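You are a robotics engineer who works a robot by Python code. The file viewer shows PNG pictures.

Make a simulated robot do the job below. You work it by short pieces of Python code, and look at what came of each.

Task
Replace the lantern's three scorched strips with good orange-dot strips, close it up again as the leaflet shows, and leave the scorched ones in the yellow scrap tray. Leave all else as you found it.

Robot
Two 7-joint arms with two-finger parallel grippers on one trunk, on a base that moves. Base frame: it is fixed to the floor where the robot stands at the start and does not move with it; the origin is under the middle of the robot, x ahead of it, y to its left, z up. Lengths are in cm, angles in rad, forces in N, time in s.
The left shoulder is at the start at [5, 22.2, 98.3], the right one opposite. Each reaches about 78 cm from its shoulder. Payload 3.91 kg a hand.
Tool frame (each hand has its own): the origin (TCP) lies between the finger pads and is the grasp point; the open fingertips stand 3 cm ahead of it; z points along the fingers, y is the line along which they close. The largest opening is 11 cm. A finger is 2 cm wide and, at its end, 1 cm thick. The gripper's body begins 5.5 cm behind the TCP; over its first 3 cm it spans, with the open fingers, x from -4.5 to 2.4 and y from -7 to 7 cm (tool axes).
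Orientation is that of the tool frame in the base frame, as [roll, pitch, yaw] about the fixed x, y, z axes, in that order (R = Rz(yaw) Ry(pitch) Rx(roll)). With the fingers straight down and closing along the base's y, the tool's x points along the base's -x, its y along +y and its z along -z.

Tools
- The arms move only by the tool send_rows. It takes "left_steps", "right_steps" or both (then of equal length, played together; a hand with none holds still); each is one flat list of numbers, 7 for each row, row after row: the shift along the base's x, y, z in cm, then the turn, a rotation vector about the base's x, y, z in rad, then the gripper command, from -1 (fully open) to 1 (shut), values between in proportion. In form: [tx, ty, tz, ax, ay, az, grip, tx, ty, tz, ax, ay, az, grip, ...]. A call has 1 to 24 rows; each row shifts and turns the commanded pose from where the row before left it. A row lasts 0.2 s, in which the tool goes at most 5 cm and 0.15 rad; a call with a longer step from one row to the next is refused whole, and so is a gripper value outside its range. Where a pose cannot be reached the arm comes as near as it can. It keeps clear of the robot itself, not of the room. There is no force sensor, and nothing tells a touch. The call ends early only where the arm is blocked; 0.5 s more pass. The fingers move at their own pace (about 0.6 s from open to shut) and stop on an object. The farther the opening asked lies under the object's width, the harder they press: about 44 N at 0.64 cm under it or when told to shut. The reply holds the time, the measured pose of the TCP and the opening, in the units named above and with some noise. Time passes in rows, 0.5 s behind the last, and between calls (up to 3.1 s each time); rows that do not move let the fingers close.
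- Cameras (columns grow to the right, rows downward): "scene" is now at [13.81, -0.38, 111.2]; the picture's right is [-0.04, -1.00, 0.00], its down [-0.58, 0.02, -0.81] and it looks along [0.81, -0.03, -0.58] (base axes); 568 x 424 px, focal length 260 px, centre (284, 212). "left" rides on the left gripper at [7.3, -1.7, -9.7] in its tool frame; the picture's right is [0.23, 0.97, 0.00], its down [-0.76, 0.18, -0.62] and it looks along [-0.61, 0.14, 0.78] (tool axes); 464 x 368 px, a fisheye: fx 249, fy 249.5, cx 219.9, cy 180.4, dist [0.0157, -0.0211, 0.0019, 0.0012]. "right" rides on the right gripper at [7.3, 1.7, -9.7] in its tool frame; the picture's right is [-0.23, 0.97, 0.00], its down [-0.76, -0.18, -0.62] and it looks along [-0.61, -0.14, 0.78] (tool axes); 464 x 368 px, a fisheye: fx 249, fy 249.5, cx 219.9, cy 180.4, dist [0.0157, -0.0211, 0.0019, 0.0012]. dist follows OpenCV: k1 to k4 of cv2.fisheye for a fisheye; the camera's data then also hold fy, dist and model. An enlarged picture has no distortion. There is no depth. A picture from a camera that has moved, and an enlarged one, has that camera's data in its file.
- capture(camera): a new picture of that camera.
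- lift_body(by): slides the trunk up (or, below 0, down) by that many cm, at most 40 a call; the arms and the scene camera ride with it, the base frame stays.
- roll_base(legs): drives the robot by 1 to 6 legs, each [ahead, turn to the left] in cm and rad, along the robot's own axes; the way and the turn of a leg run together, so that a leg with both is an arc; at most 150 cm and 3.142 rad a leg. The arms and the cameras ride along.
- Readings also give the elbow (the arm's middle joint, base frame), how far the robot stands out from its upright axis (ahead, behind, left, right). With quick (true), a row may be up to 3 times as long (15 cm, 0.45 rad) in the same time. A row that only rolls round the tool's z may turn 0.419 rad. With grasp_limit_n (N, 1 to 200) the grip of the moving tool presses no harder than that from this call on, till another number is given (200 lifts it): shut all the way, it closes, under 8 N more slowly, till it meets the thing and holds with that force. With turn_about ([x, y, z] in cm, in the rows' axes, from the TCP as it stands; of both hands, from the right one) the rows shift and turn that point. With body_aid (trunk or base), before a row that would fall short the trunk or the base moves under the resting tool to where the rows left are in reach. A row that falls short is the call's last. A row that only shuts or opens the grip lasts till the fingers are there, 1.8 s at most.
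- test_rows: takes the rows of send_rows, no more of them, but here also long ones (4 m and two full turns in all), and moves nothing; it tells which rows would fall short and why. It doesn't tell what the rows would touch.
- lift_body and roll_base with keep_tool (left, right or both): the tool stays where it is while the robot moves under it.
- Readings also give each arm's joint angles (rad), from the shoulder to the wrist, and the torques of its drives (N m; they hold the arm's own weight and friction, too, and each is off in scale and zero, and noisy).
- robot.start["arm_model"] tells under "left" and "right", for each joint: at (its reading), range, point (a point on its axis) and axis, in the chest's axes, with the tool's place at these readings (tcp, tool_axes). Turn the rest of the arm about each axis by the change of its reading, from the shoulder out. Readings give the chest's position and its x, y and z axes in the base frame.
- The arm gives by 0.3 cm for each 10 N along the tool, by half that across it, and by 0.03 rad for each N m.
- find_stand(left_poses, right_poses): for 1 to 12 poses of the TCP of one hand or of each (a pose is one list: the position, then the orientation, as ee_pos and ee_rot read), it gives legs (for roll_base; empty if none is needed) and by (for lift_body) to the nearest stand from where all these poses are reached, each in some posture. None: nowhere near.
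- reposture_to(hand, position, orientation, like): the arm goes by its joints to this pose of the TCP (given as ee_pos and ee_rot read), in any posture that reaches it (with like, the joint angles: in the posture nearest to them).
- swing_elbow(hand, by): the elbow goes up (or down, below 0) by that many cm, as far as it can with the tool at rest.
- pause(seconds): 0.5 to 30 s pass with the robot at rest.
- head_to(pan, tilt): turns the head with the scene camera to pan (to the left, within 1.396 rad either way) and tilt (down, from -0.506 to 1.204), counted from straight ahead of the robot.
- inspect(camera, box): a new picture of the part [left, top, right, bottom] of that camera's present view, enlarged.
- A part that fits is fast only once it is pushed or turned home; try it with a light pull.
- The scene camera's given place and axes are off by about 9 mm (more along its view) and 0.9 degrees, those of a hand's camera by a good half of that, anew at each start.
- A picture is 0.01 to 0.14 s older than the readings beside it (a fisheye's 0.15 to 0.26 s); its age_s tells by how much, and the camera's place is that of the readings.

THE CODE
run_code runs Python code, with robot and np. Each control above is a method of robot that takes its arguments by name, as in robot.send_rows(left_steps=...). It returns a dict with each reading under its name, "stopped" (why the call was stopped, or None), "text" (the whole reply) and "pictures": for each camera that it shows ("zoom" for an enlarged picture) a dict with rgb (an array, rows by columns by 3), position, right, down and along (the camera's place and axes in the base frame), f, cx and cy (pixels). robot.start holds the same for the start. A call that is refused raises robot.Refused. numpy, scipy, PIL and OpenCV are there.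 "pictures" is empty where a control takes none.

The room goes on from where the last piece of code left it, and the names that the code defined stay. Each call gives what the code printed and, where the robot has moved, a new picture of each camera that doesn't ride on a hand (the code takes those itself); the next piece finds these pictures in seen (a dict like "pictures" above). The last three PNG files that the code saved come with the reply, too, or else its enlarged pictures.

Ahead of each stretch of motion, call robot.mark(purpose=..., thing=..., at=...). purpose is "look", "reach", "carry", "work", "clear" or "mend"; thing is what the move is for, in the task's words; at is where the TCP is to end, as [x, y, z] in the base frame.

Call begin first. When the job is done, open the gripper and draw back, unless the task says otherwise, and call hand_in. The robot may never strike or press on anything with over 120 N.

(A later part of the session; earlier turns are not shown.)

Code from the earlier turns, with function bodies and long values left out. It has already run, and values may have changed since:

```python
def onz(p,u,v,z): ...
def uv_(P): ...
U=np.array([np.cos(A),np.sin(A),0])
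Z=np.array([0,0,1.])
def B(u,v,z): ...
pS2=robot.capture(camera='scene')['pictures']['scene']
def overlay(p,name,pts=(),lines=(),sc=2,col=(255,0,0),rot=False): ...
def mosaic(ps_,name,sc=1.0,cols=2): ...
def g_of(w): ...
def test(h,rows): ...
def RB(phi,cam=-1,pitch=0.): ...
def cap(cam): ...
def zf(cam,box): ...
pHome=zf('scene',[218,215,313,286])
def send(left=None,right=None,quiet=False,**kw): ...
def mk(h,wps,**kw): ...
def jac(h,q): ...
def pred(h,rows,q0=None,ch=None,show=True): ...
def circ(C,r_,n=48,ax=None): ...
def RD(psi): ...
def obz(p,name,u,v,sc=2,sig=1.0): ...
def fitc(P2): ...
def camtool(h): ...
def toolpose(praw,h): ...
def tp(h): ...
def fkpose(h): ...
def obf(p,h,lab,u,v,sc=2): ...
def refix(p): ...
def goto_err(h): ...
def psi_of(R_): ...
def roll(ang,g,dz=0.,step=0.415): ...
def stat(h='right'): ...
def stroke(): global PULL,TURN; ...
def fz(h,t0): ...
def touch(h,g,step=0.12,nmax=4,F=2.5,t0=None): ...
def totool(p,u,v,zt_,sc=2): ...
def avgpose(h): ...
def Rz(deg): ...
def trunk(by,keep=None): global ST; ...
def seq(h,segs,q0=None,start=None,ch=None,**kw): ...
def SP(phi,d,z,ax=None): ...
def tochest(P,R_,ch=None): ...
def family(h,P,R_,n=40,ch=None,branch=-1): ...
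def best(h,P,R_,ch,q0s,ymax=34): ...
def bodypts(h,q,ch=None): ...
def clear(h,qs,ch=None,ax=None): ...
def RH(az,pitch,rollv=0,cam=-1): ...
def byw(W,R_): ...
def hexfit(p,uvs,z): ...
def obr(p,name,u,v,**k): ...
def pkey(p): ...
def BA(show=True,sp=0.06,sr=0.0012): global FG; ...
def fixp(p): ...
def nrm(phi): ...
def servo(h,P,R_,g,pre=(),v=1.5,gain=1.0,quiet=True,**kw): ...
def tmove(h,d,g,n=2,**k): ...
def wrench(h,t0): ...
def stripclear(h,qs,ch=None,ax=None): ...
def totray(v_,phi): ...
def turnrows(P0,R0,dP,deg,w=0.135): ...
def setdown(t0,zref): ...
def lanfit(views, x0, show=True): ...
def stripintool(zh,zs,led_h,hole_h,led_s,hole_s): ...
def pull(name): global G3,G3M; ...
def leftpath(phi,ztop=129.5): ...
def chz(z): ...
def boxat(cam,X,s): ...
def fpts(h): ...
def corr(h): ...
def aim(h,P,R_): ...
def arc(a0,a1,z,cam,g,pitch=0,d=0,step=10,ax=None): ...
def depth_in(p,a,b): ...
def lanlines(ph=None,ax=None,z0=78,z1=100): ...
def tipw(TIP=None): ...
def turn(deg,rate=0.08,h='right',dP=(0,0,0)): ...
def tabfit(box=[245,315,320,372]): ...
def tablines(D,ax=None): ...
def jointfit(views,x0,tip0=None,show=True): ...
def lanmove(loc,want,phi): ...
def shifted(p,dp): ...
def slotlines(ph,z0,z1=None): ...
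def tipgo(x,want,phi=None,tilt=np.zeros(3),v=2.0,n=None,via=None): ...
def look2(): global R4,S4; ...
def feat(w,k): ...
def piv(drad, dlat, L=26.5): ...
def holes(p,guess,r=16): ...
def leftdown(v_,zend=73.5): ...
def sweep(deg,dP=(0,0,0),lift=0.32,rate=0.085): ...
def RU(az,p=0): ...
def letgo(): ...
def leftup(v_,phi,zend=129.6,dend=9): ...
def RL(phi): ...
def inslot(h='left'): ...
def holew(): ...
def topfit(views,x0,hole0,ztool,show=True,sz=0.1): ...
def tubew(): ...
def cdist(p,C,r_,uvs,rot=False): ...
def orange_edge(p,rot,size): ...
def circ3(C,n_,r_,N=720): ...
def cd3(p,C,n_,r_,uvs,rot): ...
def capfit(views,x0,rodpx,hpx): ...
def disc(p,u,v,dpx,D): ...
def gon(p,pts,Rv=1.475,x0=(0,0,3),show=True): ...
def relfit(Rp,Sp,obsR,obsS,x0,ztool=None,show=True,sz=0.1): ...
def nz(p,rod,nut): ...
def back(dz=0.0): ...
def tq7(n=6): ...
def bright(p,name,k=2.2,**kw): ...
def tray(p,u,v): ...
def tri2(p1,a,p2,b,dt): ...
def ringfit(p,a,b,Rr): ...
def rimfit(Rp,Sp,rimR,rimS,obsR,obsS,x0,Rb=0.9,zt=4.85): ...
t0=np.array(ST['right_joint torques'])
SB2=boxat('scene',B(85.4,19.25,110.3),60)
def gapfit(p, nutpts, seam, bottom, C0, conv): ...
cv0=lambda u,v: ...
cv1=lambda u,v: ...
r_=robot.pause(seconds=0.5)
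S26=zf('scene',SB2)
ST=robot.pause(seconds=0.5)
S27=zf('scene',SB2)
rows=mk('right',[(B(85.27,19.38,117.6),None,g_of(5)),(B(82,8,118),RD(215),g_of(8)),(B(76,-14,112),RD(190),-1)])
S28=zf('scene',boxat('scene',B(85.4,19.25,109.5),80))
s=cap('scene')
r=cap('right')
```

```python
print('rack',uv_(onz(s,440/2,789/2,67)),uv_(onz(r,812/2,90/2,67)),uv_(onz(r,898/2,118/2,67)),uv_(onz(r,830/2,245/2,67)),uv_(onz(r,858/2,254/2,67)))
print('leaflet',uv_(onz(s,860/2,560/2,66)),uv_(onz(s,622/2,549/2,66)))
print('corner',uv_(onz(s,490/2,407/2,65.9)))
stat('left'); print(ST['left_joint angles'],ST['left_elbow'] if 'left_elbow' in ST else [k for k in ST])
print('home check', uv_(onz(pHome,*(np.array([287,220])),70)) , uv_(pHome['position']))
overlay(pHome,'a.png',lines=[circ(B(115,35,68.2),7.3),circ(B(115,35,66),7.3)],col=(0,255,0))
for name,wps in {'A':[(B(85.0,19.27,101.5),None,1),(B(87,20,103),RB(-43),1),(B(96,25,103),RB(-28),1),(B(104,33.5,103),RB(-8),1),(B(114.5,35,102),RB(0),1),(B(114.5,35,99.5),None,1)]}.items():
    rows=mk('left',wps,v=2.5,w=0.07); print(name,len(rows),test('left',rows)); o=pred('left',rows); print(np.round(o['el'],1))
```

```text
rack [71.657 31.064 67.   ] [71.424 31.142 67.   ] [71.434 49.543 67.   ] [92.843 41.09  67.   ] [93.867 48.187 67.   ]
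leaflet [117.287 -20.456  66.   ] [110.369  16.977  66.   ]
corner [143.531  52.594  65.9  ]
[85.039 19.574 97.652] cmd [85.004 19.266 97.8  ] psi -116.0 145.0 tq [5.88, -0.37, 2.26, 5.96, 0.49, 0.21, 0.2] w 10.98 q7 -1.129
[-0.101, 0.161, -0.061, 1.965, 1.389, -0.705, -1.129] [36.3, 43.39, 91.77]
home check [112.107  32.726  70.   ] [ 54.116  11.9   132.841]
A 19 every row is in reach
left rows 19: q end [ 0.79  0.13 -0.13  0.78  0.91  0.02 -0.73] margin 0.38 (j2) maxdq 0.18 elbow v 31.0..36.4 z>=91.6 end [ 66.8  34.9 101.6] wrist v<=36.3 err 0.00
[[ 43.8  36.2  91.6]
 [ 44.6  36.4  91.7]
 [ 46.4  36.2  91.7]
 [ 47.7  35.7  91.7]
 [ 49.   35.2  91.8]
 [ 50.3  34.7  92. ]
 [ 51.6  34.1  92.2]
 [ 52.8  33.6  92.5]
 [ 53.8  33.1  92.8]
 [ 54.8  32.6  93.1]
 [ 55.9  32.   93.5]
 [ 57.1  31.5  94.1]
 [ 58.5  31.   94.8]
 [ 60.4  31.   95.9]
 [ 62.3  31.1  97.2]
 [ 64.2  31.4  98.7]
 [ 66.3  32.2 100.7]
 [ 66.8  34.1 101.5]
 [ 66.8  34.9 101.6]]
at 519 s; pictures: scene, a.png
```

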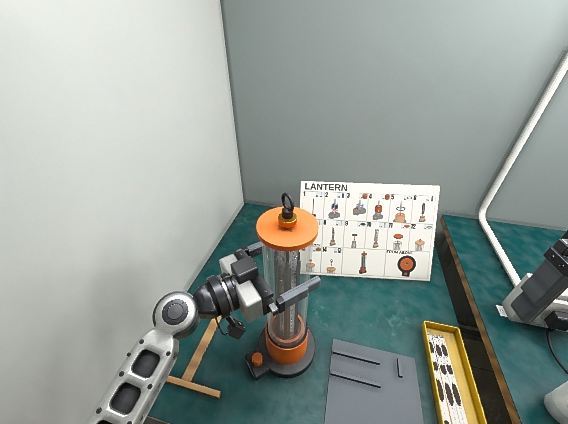

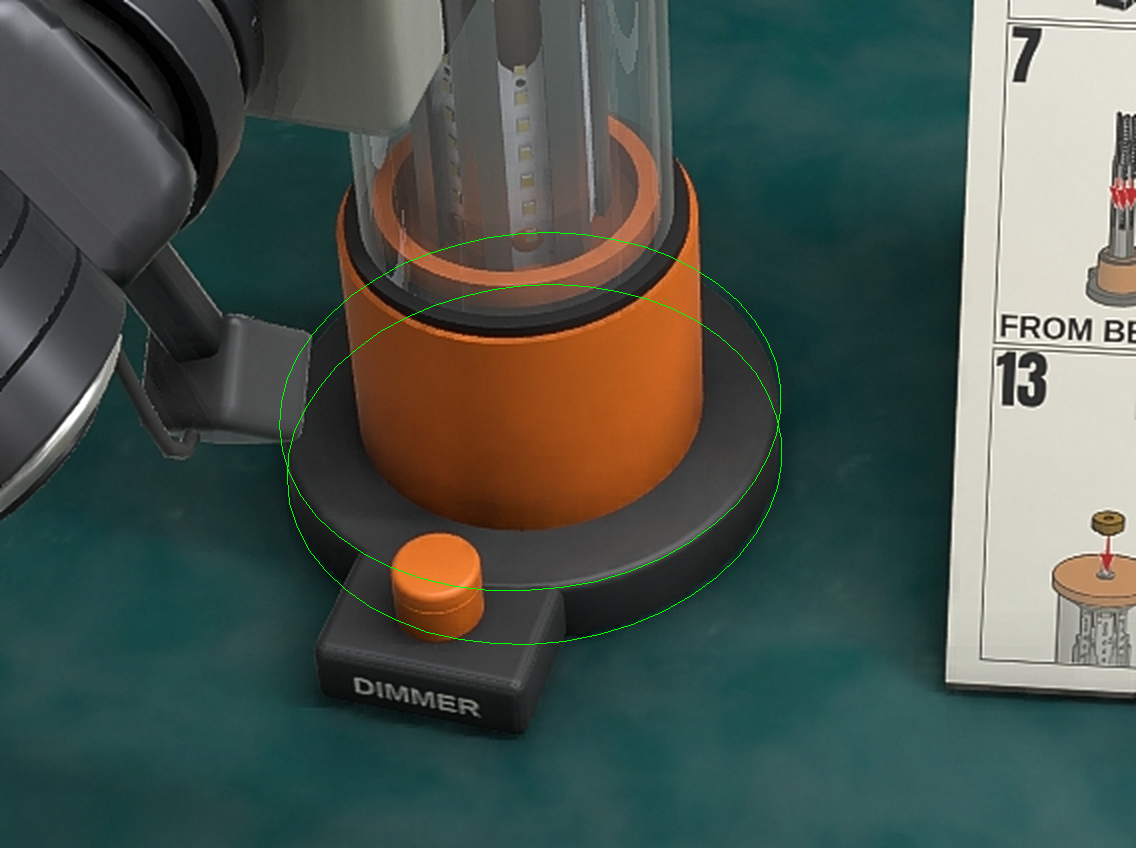

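```python
e=uv_(onz(pHome,520/2,690/2,68.4)-onz(pHome,318/2,648/2,68.4)); print('home face dir',np.degrees(np.arctan2(e[1],e[0])))
robot.mark(purpose='carry',thing='lantern',at=list(map(float,B(114.5,35,97.9))))
tl0=np.array(ST['left_joint torques'])
send(left=[[0,0,0,0,0,0,1]],quiet=True,grasp_limit_n=200); stat('left')
if 8.3<ST['left_grip_width']<9.0:
    send(left=[[0,0,0.6,0,0,0,1],[0,0,1.0,0,0,0,1],[0,0,1.2,0,0,0,1],[0,0,1.2,0,0,0,1],[0,0,0.8,0,0,0,1],[0,0,0.4,0,0,0,1]]); print(fz('left',tl0))
    S29=zf('scene',boxat('scene',B(84,20,76),120)); overlay(S29,'a.png')
    R29=zf('right',boxat('right',B(84,20,80),130)); overlay(R29,'b.png')
```

```text
home face dir -90.60035253245906
[85.127 19.666 97.777] cmd [85.004 19.266 97.8  ] psi -122.8 145.0 tq [5.44, -0.31, 0.89, 5.7, 0.76, -0.52, 0.16] w 8.64 q7 -1.126
t 521.4 stopped None
 left uvz [ 85.14   19.574 102.35 ] z-axis [ 0.709 -0.705 -0.013] x-axis [-0.018  0.001 -1.   ] w 8.64 q [-0.04  0.18 -0.05  2.1   1.21 -0.78 -0.85] tq [19.32 -3.69  4.41 17.84  3.8   4.39  0.28] elbow [45.4 36.5 91.6]
  meas-cmd left [ 0.136  0.307 -0.65 ] [ 0.847 17.776  2.398]
-32.228595194326964
at 522 s; pictures: scene, a.png, b.png
```

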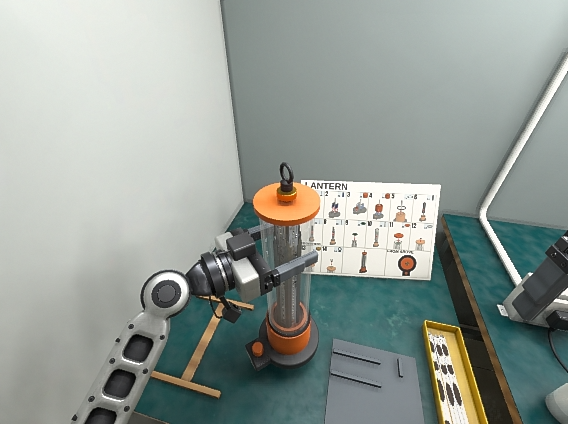

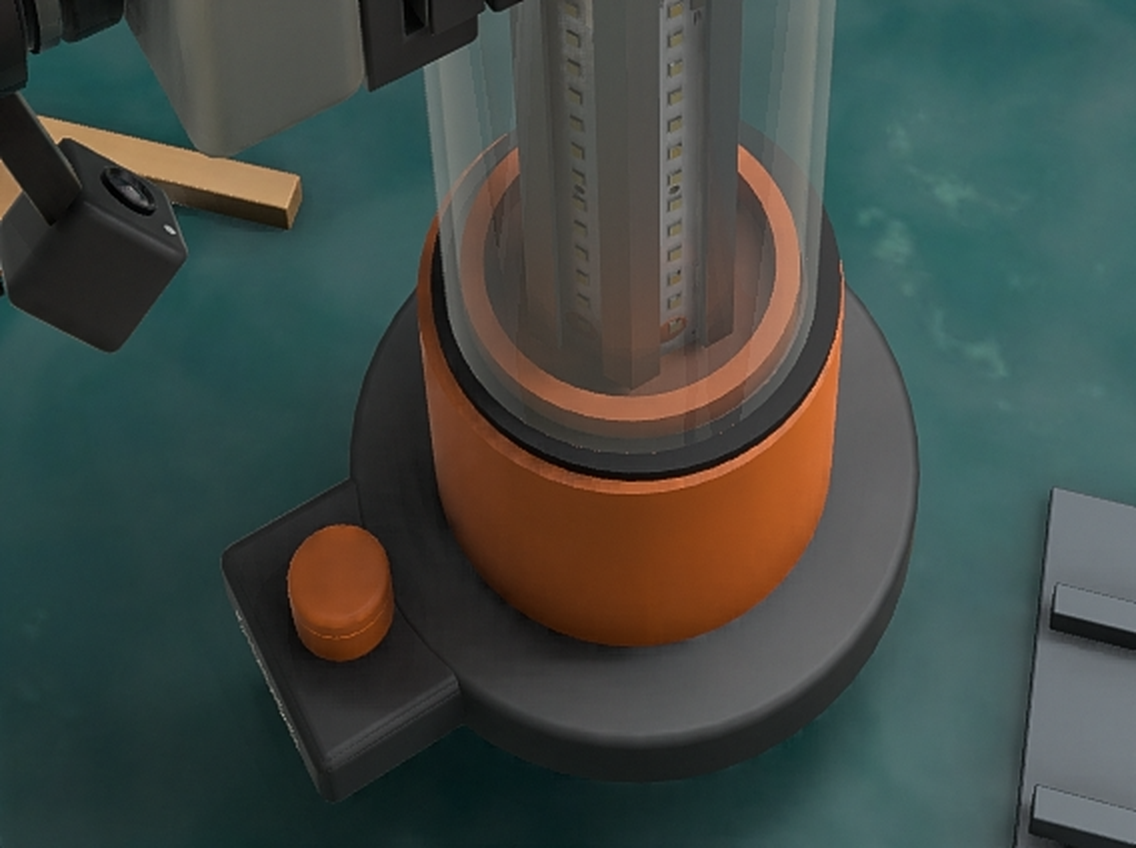

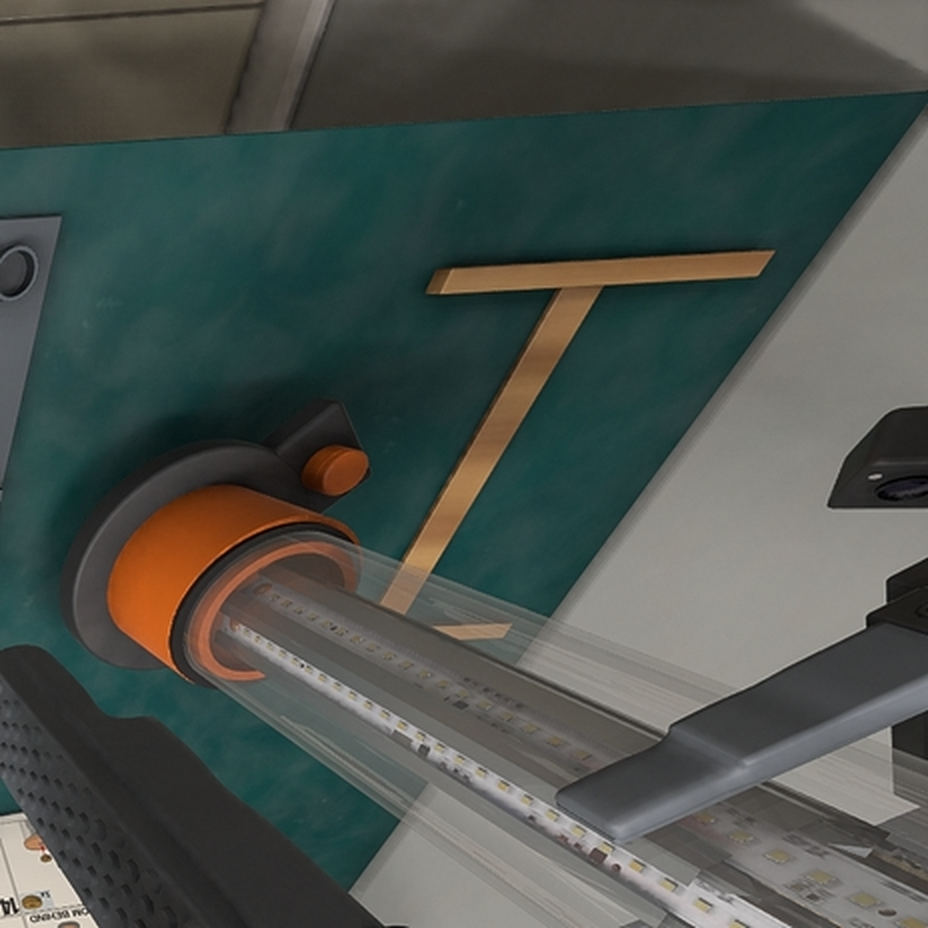

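```python
wps=[(B(87,20,103.3),RB(-43),1),(B(96,25,103.5),RB(-28),1),(B(104,33.2,103.5),RB(-9),1),(B(114.5,34.8,102.5),RB(-2),1),(B(114.5,34.8,100.2),None,1)]
rows=mk('left',wps,v=2.2,w=0.06); print(len(rows),test('left',rows)); o=pred('left',rows)
send(left=rows)
robot.pause(seconds=0.5)
S30=zf('scene',boxat('scene',B(113,33,72),100)); overlay(S30,'a.png',lines=[circ(B(115,35,66),7.3)],col=(0,255,0))
stat('left')
```

```text
19 every row is in reach
left rows 19: q end [ 0.79  0.15 -0.15  0.82  1.01 -0.04 -0.78] margin 0.40 (j2) maxdq 0.17 elbow v 31.5..36.4 z>=91.4 end [ 66.9  35.5 101.3] wrist v<=36.4 err 0.00
t 525.8 stopped None
 left uvz [114.589  35.123  98.47 ] z-axis [ 0.999 -0.029 -0.028] x-axis [-0.028 -0.    -1.   ] w 8.64 q [ 0.78  0.15 -0.15  0.81  0.94 -0.04 -0.73] tq [36.37  1.12  4.72 21.16  0.48  5.23  0.41] elbow [ 66.6  35.7 101. ]
  meas-cmd left [ 0.089  0.323 -1.73 ] [-0.351 27.794  5.906]
[114.579  35.088  98.559] cmd [114.5  34.8 100.2] psi -164.7 156.8 tq [36.37, 1.12, 4.72, 21.16, 0.48, 5.23, 0.41] w 8.64 q7 -0.73
at 526 s; pictures: scene, a.png
```

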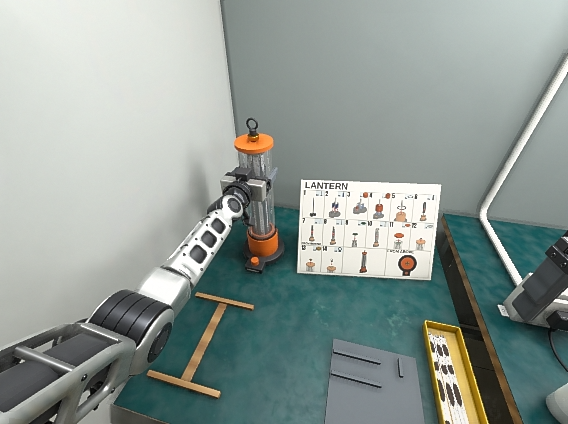

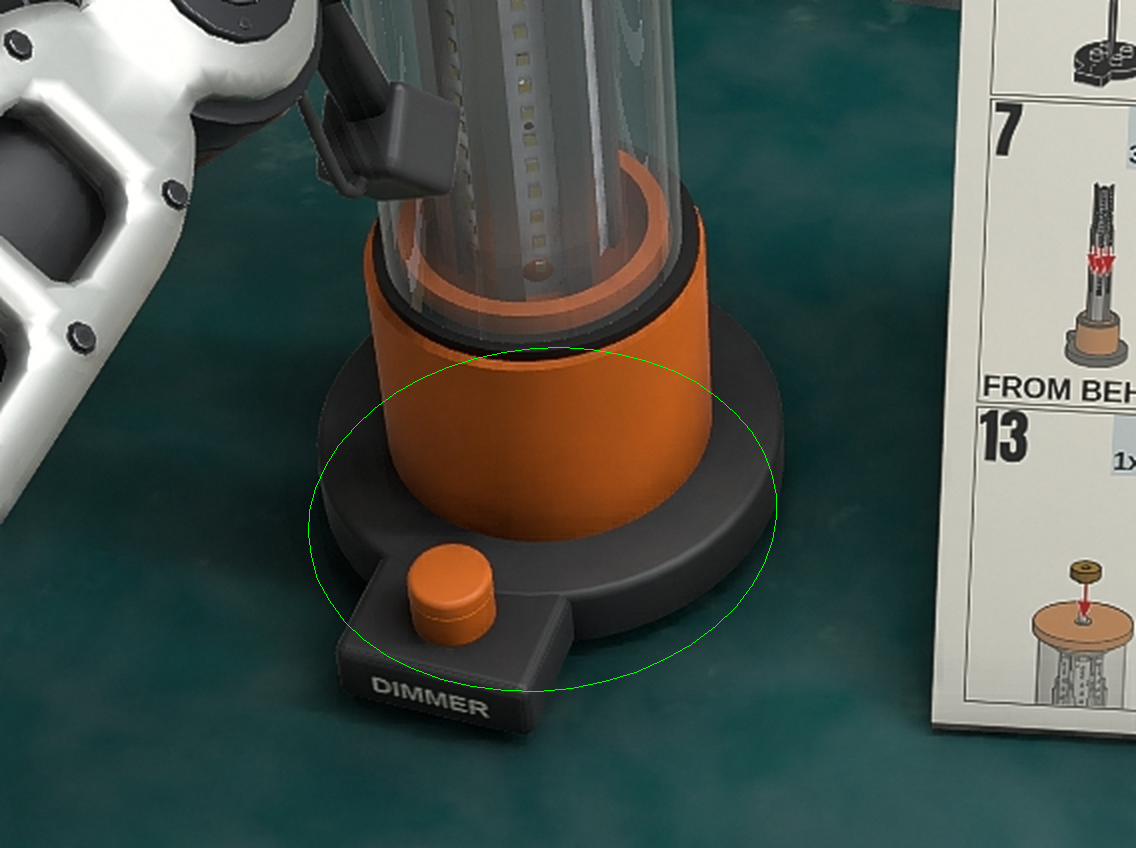

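```python
tl1=np.array(ST['left_joint torques'])
d=-U*0.3
send(left=[[*(d-Z*0.4),0,0,0,1],[*(-Z*0.45),0,0,0,1],[*(-Z*0.45),0,0,0,1],[*(-Z*0.45),0,0,0,1],[*(-Z*0.3),0,0,0,1]]); print(fz('left',tl1),wrench('left',tl1))
S31=zf('scene',boxat('scene',B(113,33,72),100)); overlay(S31,'a.png',lines=[circ(B(115,35,66),7.3)],col=(0,255,0))
```

```text
t 527.9 stopped None
 left uvz [114.528  34.951  97.96 ] z-axis [ 1.    -0.029 -0.005] x-axis [-0.005 -0.003 -1.   ] w 8.63 q [ 0.8   0.21 -0.33  0.76  1.01  0.07 -0.63] tq [23.17  2.45  4.93 11.56 -0.14  3.2   0.27] elbow [ 66.8  36.7 101.8]
  meas-cmd left [ 0.328  0.151 -0.19 ] [-3.437  4.668  5.907]
17.008728494077783 [-17.851  -5.072   2.992]
at 528 s; pictures: scene, a.png
```

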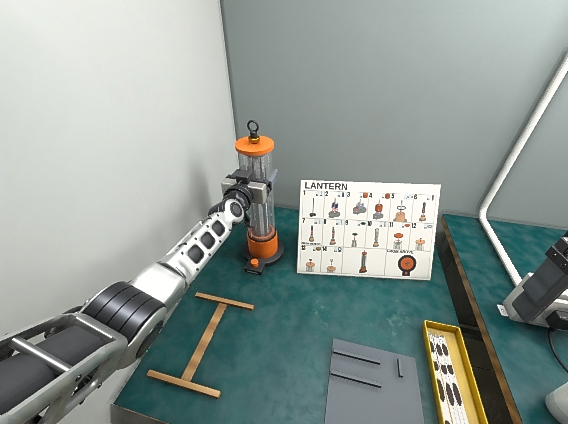

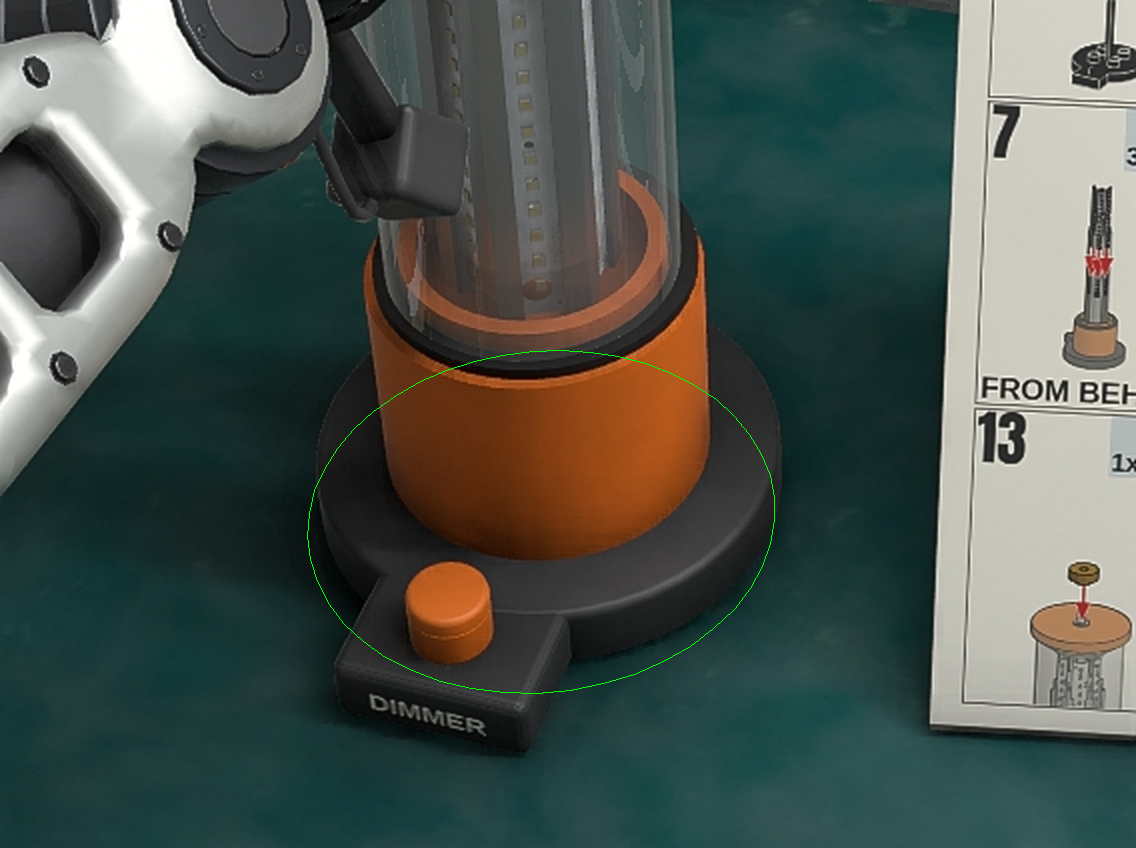

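```python
T31=zf('scene',boxat('scene',B(115,35,109),50)); overlay(T31,'a.png',lines=[circ(B(115,35,106.9),5.0)],col=(0,255,0))
R31=zf('right',boxat('right',B(115,35,72),60)); overlay(R31,'b.png',lines=[circ(B(115,35,66),7.3)],col=(0,255,0))
overlay(S31,'c.png',lines=[circ(B(116.2,35.1,66),7.3),circ(B(116.2,35.1,68.2),7.3)],col=(0,255,0))
```

```text
at 528 s; pictures: a.png, b.png, c.png
```

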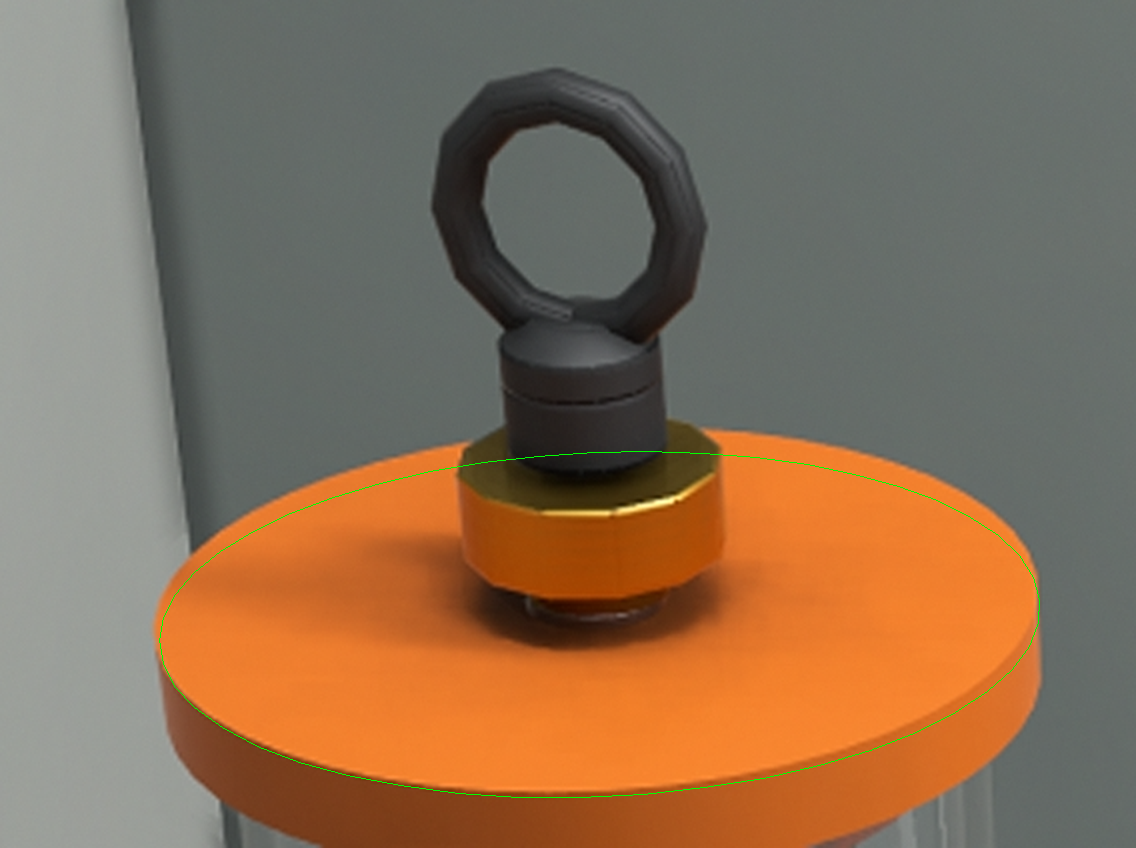

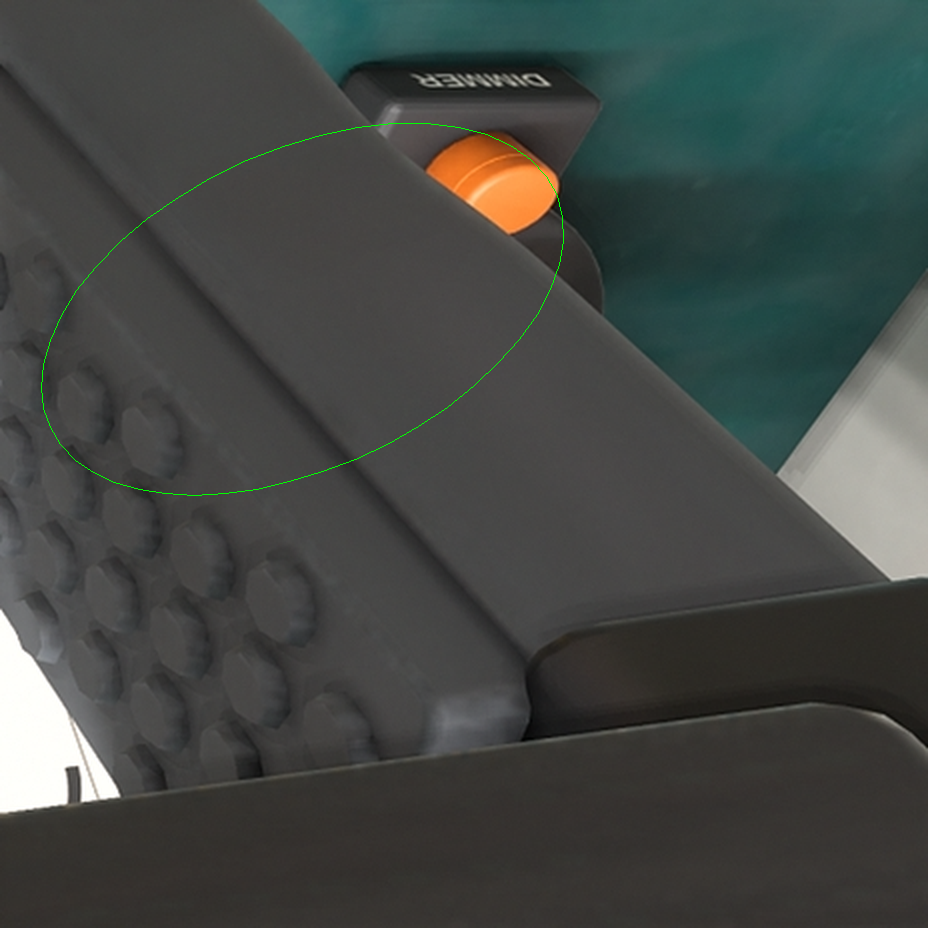

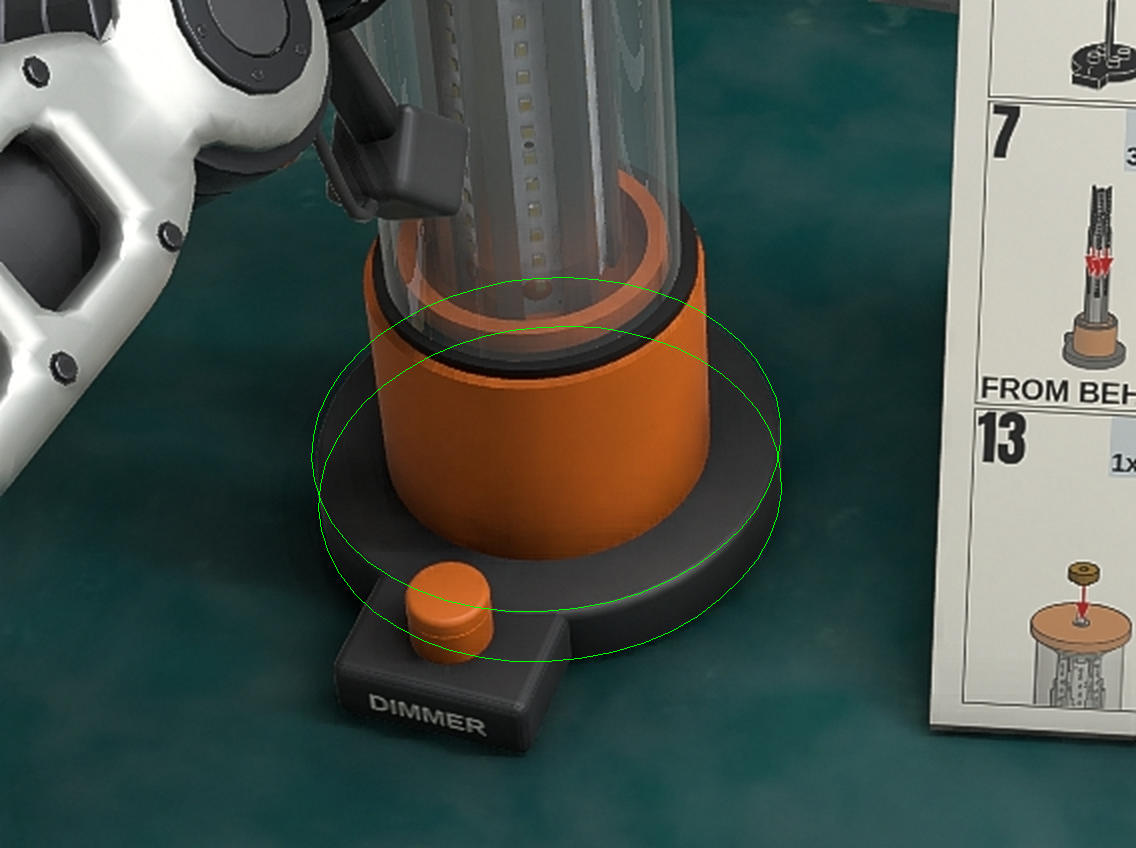

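```python
d=U*1.05-Z*0.42
send(left=[[*(d*0.3),0,0,0,1],[*(d*0.3),0,0,0,1],[*(d*0.25),0,0,0,1],[*(d*0.15),0,0,0,1]]); print(fz('left',tl1),wrench('left',tl1))
T32=zf('scene',boxat('scene',B(115,35,109),50)); overlay(T32,'a.png',lines=[circ(B(116,35,106.9),5.0)],col=(0,255,0))
S32=zf('scene',boxat('scene',B(113,33,72),100)); overlay(S32,'b.png',lines=[circ(B(116,35,66),7.3),circ(B(116,35,68.2),7.3)],col=(0,255,0))
```

```text
t 529.1 stopped None
 left uvz [115.275  35.038  97.74 ] z-axis [ 1.    -0.025  0.   ] x-axis [-0.    -0.008 -1.   ] w 8.63 q [ 0.89  0.24 -0.52  0.63  1.02  0.16 -0.46] tq [22.99  2.43  5.47  8.85 -0.14  2.62  0.14] elbow [ 68.5  37.2 103.9]
  meas-cmd left [0.025 0.238 0.01 ] [-7.795  0.165  9.907]
19.041179591634197 [-21.013  -8.064  -5.835]
at 529 s; pictures: scene, a.png, b.png
```

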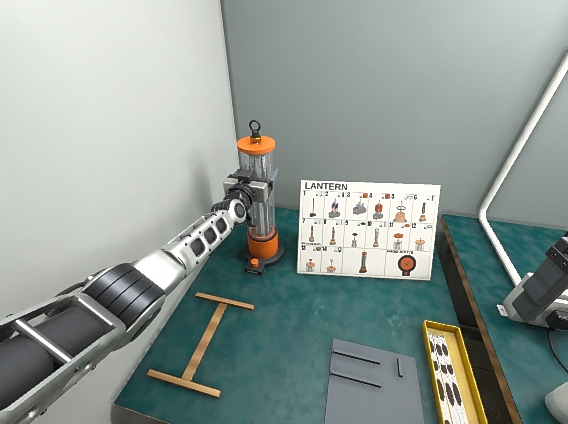

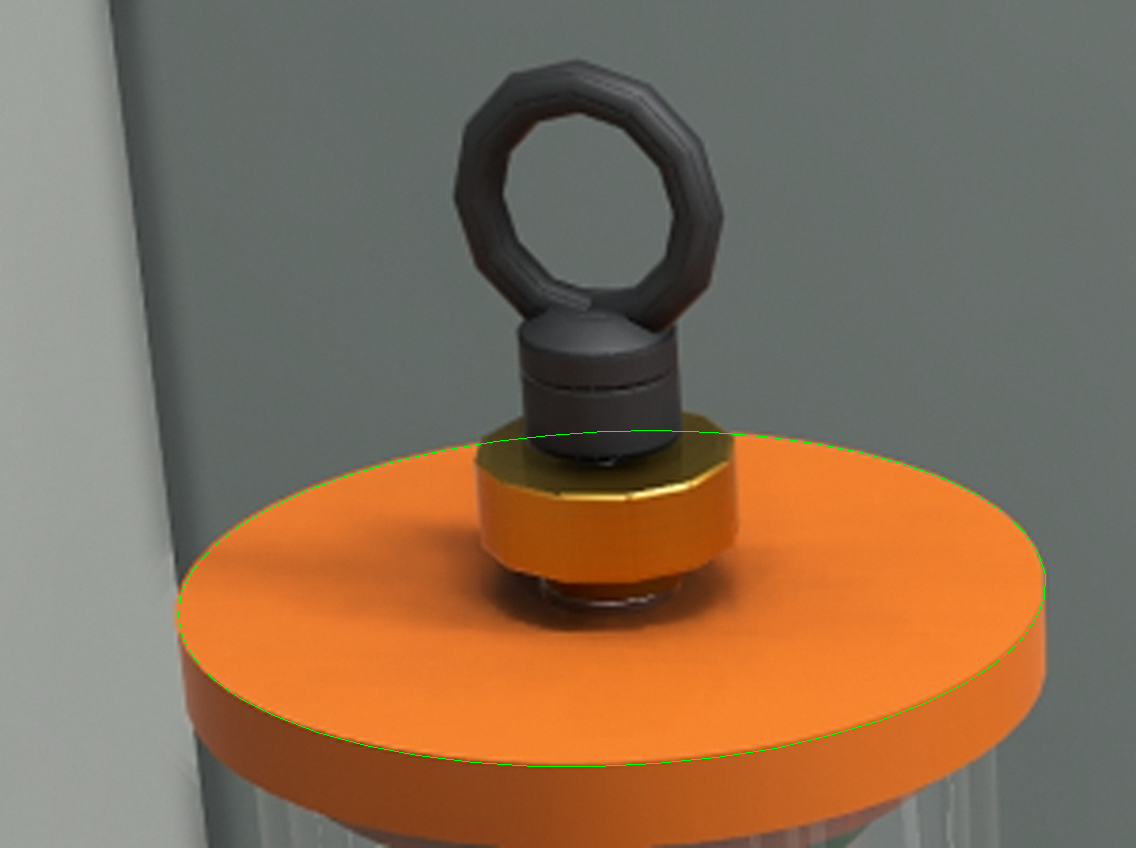

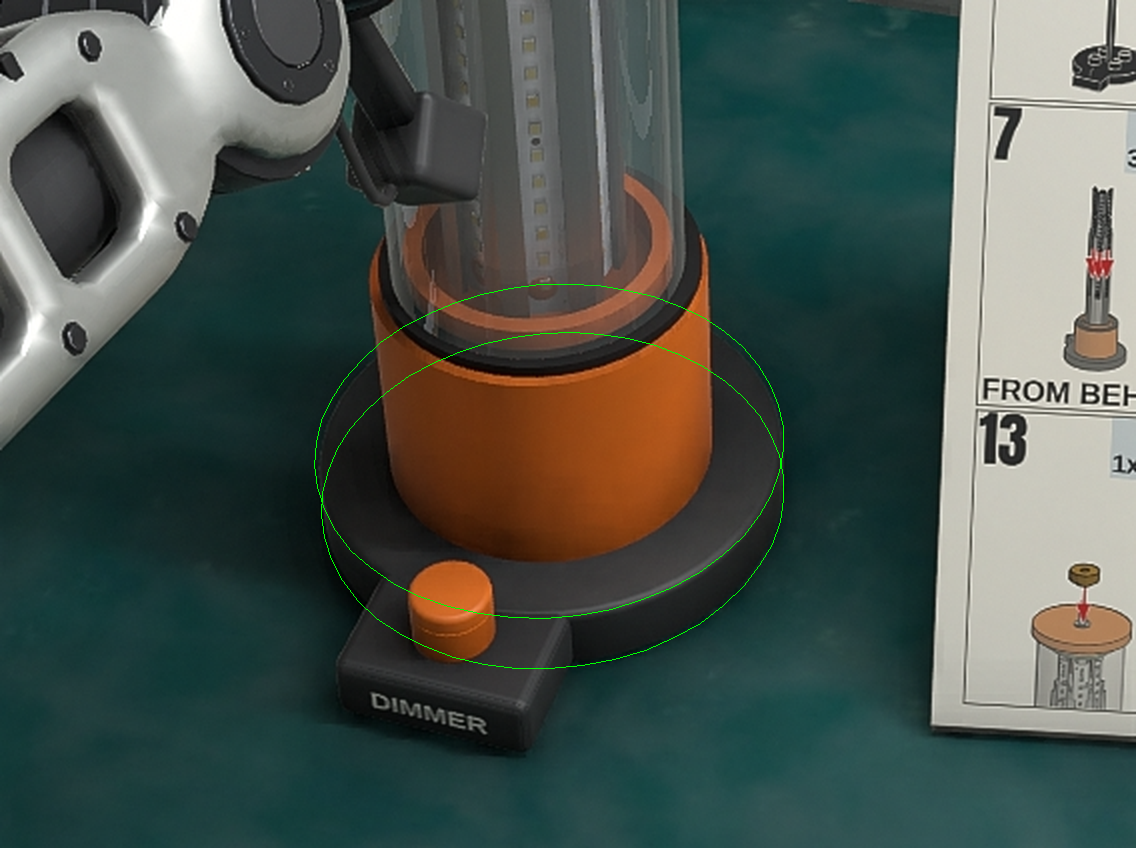

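```python
robot.mark(purpose='clear',thing='lantern',at=list(map(float,B(96,28,99))))
send(left=[[0,0,0,0,0,0,-1]]); 
rows=mk('left',[(B(107,35.05,98),None,-1),(B(96,28,99),RB(8),-1)],v=3.0); print(len(rows),test('left',rows)); o=pred('left',rows); print(np.round(o['el'],1))
rows2=mk('left',[(B(107,35.05,98),None,-1),(B(96,28,99),RB(-8),-1)],v=3.0); o2=pred('left',rows2)
L33=cap('left'); overlay(L33,'a.png')
```

```text
t 530.5 stopped None
 left uvz [115.239  35.116  97.41 ] z-axis [ 1.    -0.027  0.001] x-axis [ 0.    -0.006 -1.   ] w 11.00 q [ 0.89  0.24 -0.55  0.62  1.02  0.18 -0.43] tq [14.97  0.31  3.62  5.15 -0.06  0.62  0.13] elbow [ 67.9  37.3 103.6]
  meas-cmd left [-0.011  0.316 -0.32 ] [-5.786 -0.347  7.907]
9 every row is in reach
left rows 9: q end [ 0.14 -0.54  0.28  1.78  0.33 -0.27 -0.87] margin -0.14 (j2) maxdq 0.32 elbow v 16.4..37.0 z>=94.0 end [50.1 16.4 95.4] wrist v<=35.7 err 0.00
[[ 66.5  37.  101.2]
 [ 63.5  34.4  97.8]
 [ 61.   32.4  95.8]
 [ 58.8  29.8  94.5]
 [ 56.9  26.2  94. ]
 [ 55.   22.9  94. ]
 [ 53.   20.   94.4]
 [ 50.9  17.3  95.1]
 [ 50.1  16.4  95.4]]
left rows 9: q end [ 0.11 -0.2   0.14  1.8   0.62 -0.44 -0.78] margin 0.20 (j2) maxdq 0.32 elbow v 25.8..37.0 z>=91.8 end [49.7 25.8 91.8] wrist v<=35.7 err 0.00
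at 530 s; pictures: scene, a.png
```

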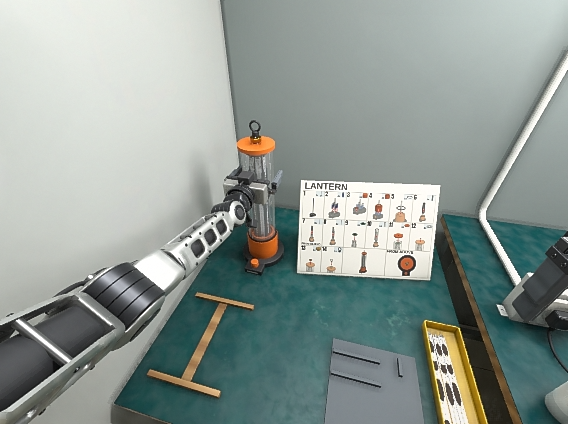

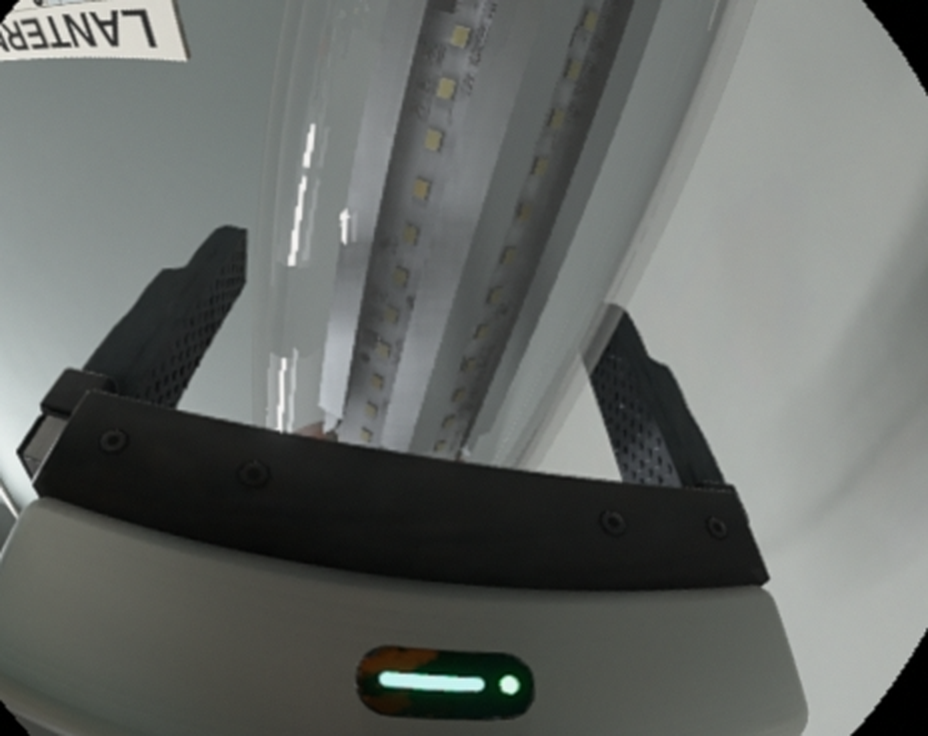

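```python
rows2=mk('left',[(B(107,35.05,98),None,-1),(B(94,28,98),RB(-12),-1)],v=2.6); o2=pred('left',rows2); print(test('left',rows2))
send(left=rows2)
robot.pause(seconds=0.5)
F1=zf('scene',boxat('scene',B(116,35,90),230)); overlay(F1,'a.png')
F2=zf('right',[150,0,330,180]); overlay(F2,'b.png')
F3=cap('left'); overlay(F3,'c.png',rot=True)
```

```text
left rows 11: q end [ 0.03 -0.08  0.09  1.84  0.75 -0.43 -0.78] margin 0.32 (j2) maxdq 0.30 elbow v 29.0..37.1 z>=91.1 end [47.6 29.  91.1] wrist v<=35.8 err 0.00
every row is in reach
t 534.1 stopped None
 left uvz [94.027 28.253 97.9  ] z-axis [ 0.979 -0.206 -0.001] x-axis [-0.002 -0.005 -1.   ] w 11.00 q [ 0.03  0.05 -0.02  1.84  0.59 -0.35 -0.5 ] tq [7.71 0.08 1.79 6.03 0.21 0.59 0.19] elbow [47.2 33.  90.9]
  meas-cmd left [ 0.027  0.253 -0.1  ] [-5.416  2.066  2.44 ]
at 535 s; pictures: scene, a.png, b.png, c.png
```

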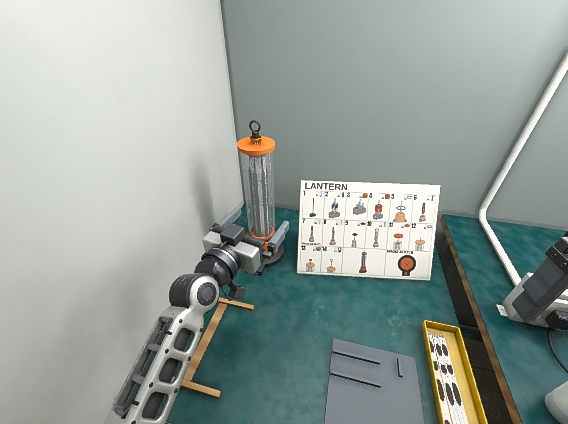

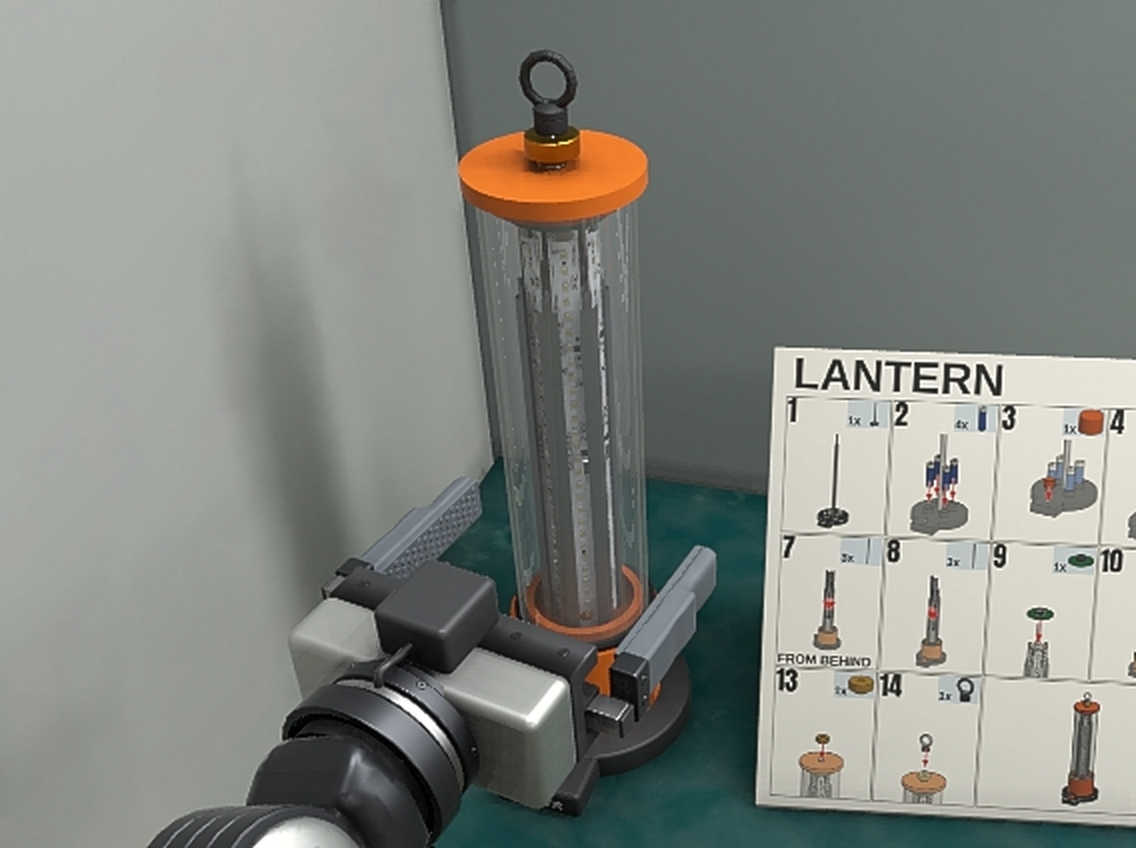

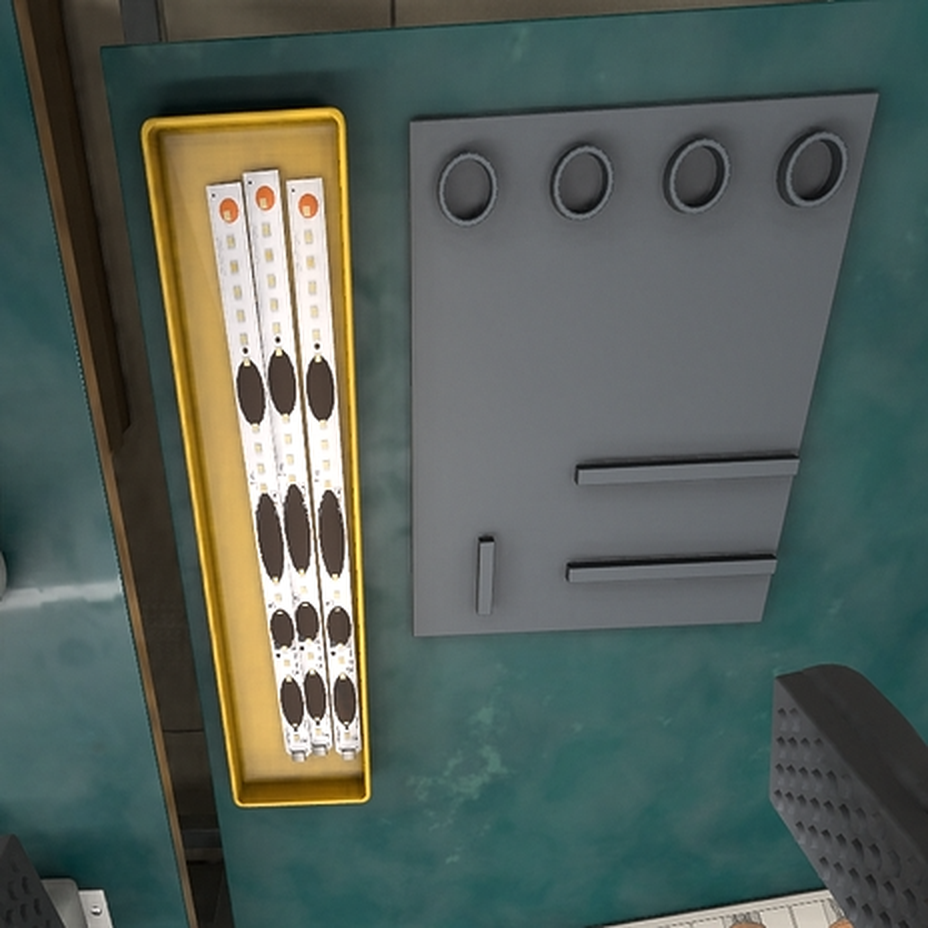

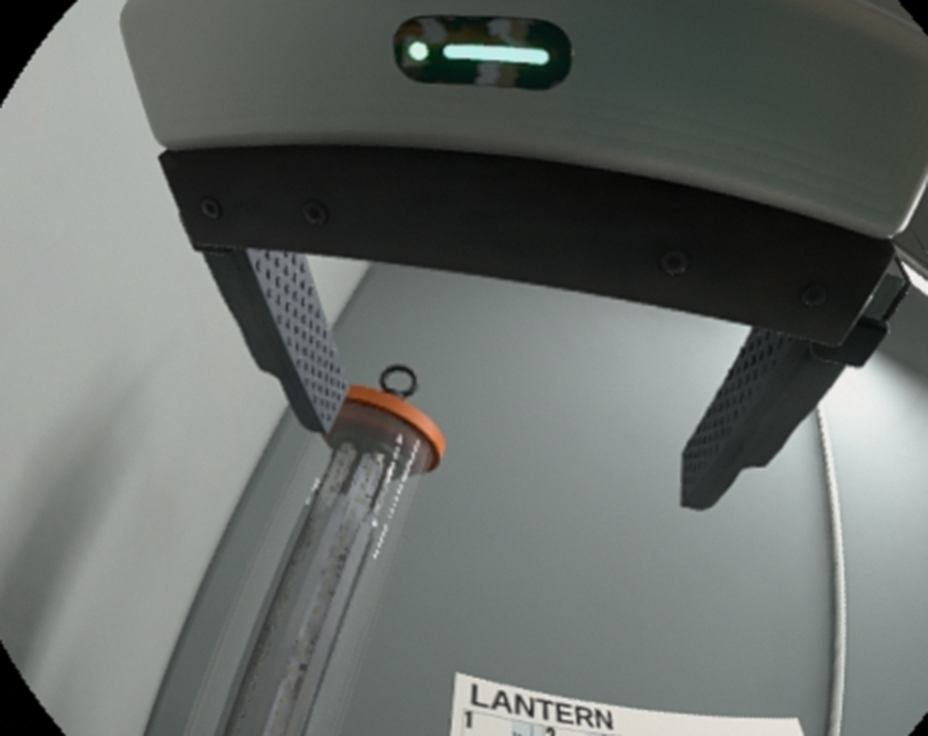

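```python
F4=zf('left',boxat('left',B(116,35,104),100)); overlay(F4,'a.png',rot=True)
F5=zf('scene',boxat('scene',B(116,35,106),80)); overlay(F5,'b.png')
sN=cap('scene'); mosaic([pS2,sN],'c.png',sc=1.3,cols=2)
print(ST['left_grip_width'],ST['right_grip_width'])
```

```text
cell 738 551 [(568, 424), (568, 424)]
11.0 10.83
at 535 s; pictures: a.png, b.png, c.png
```

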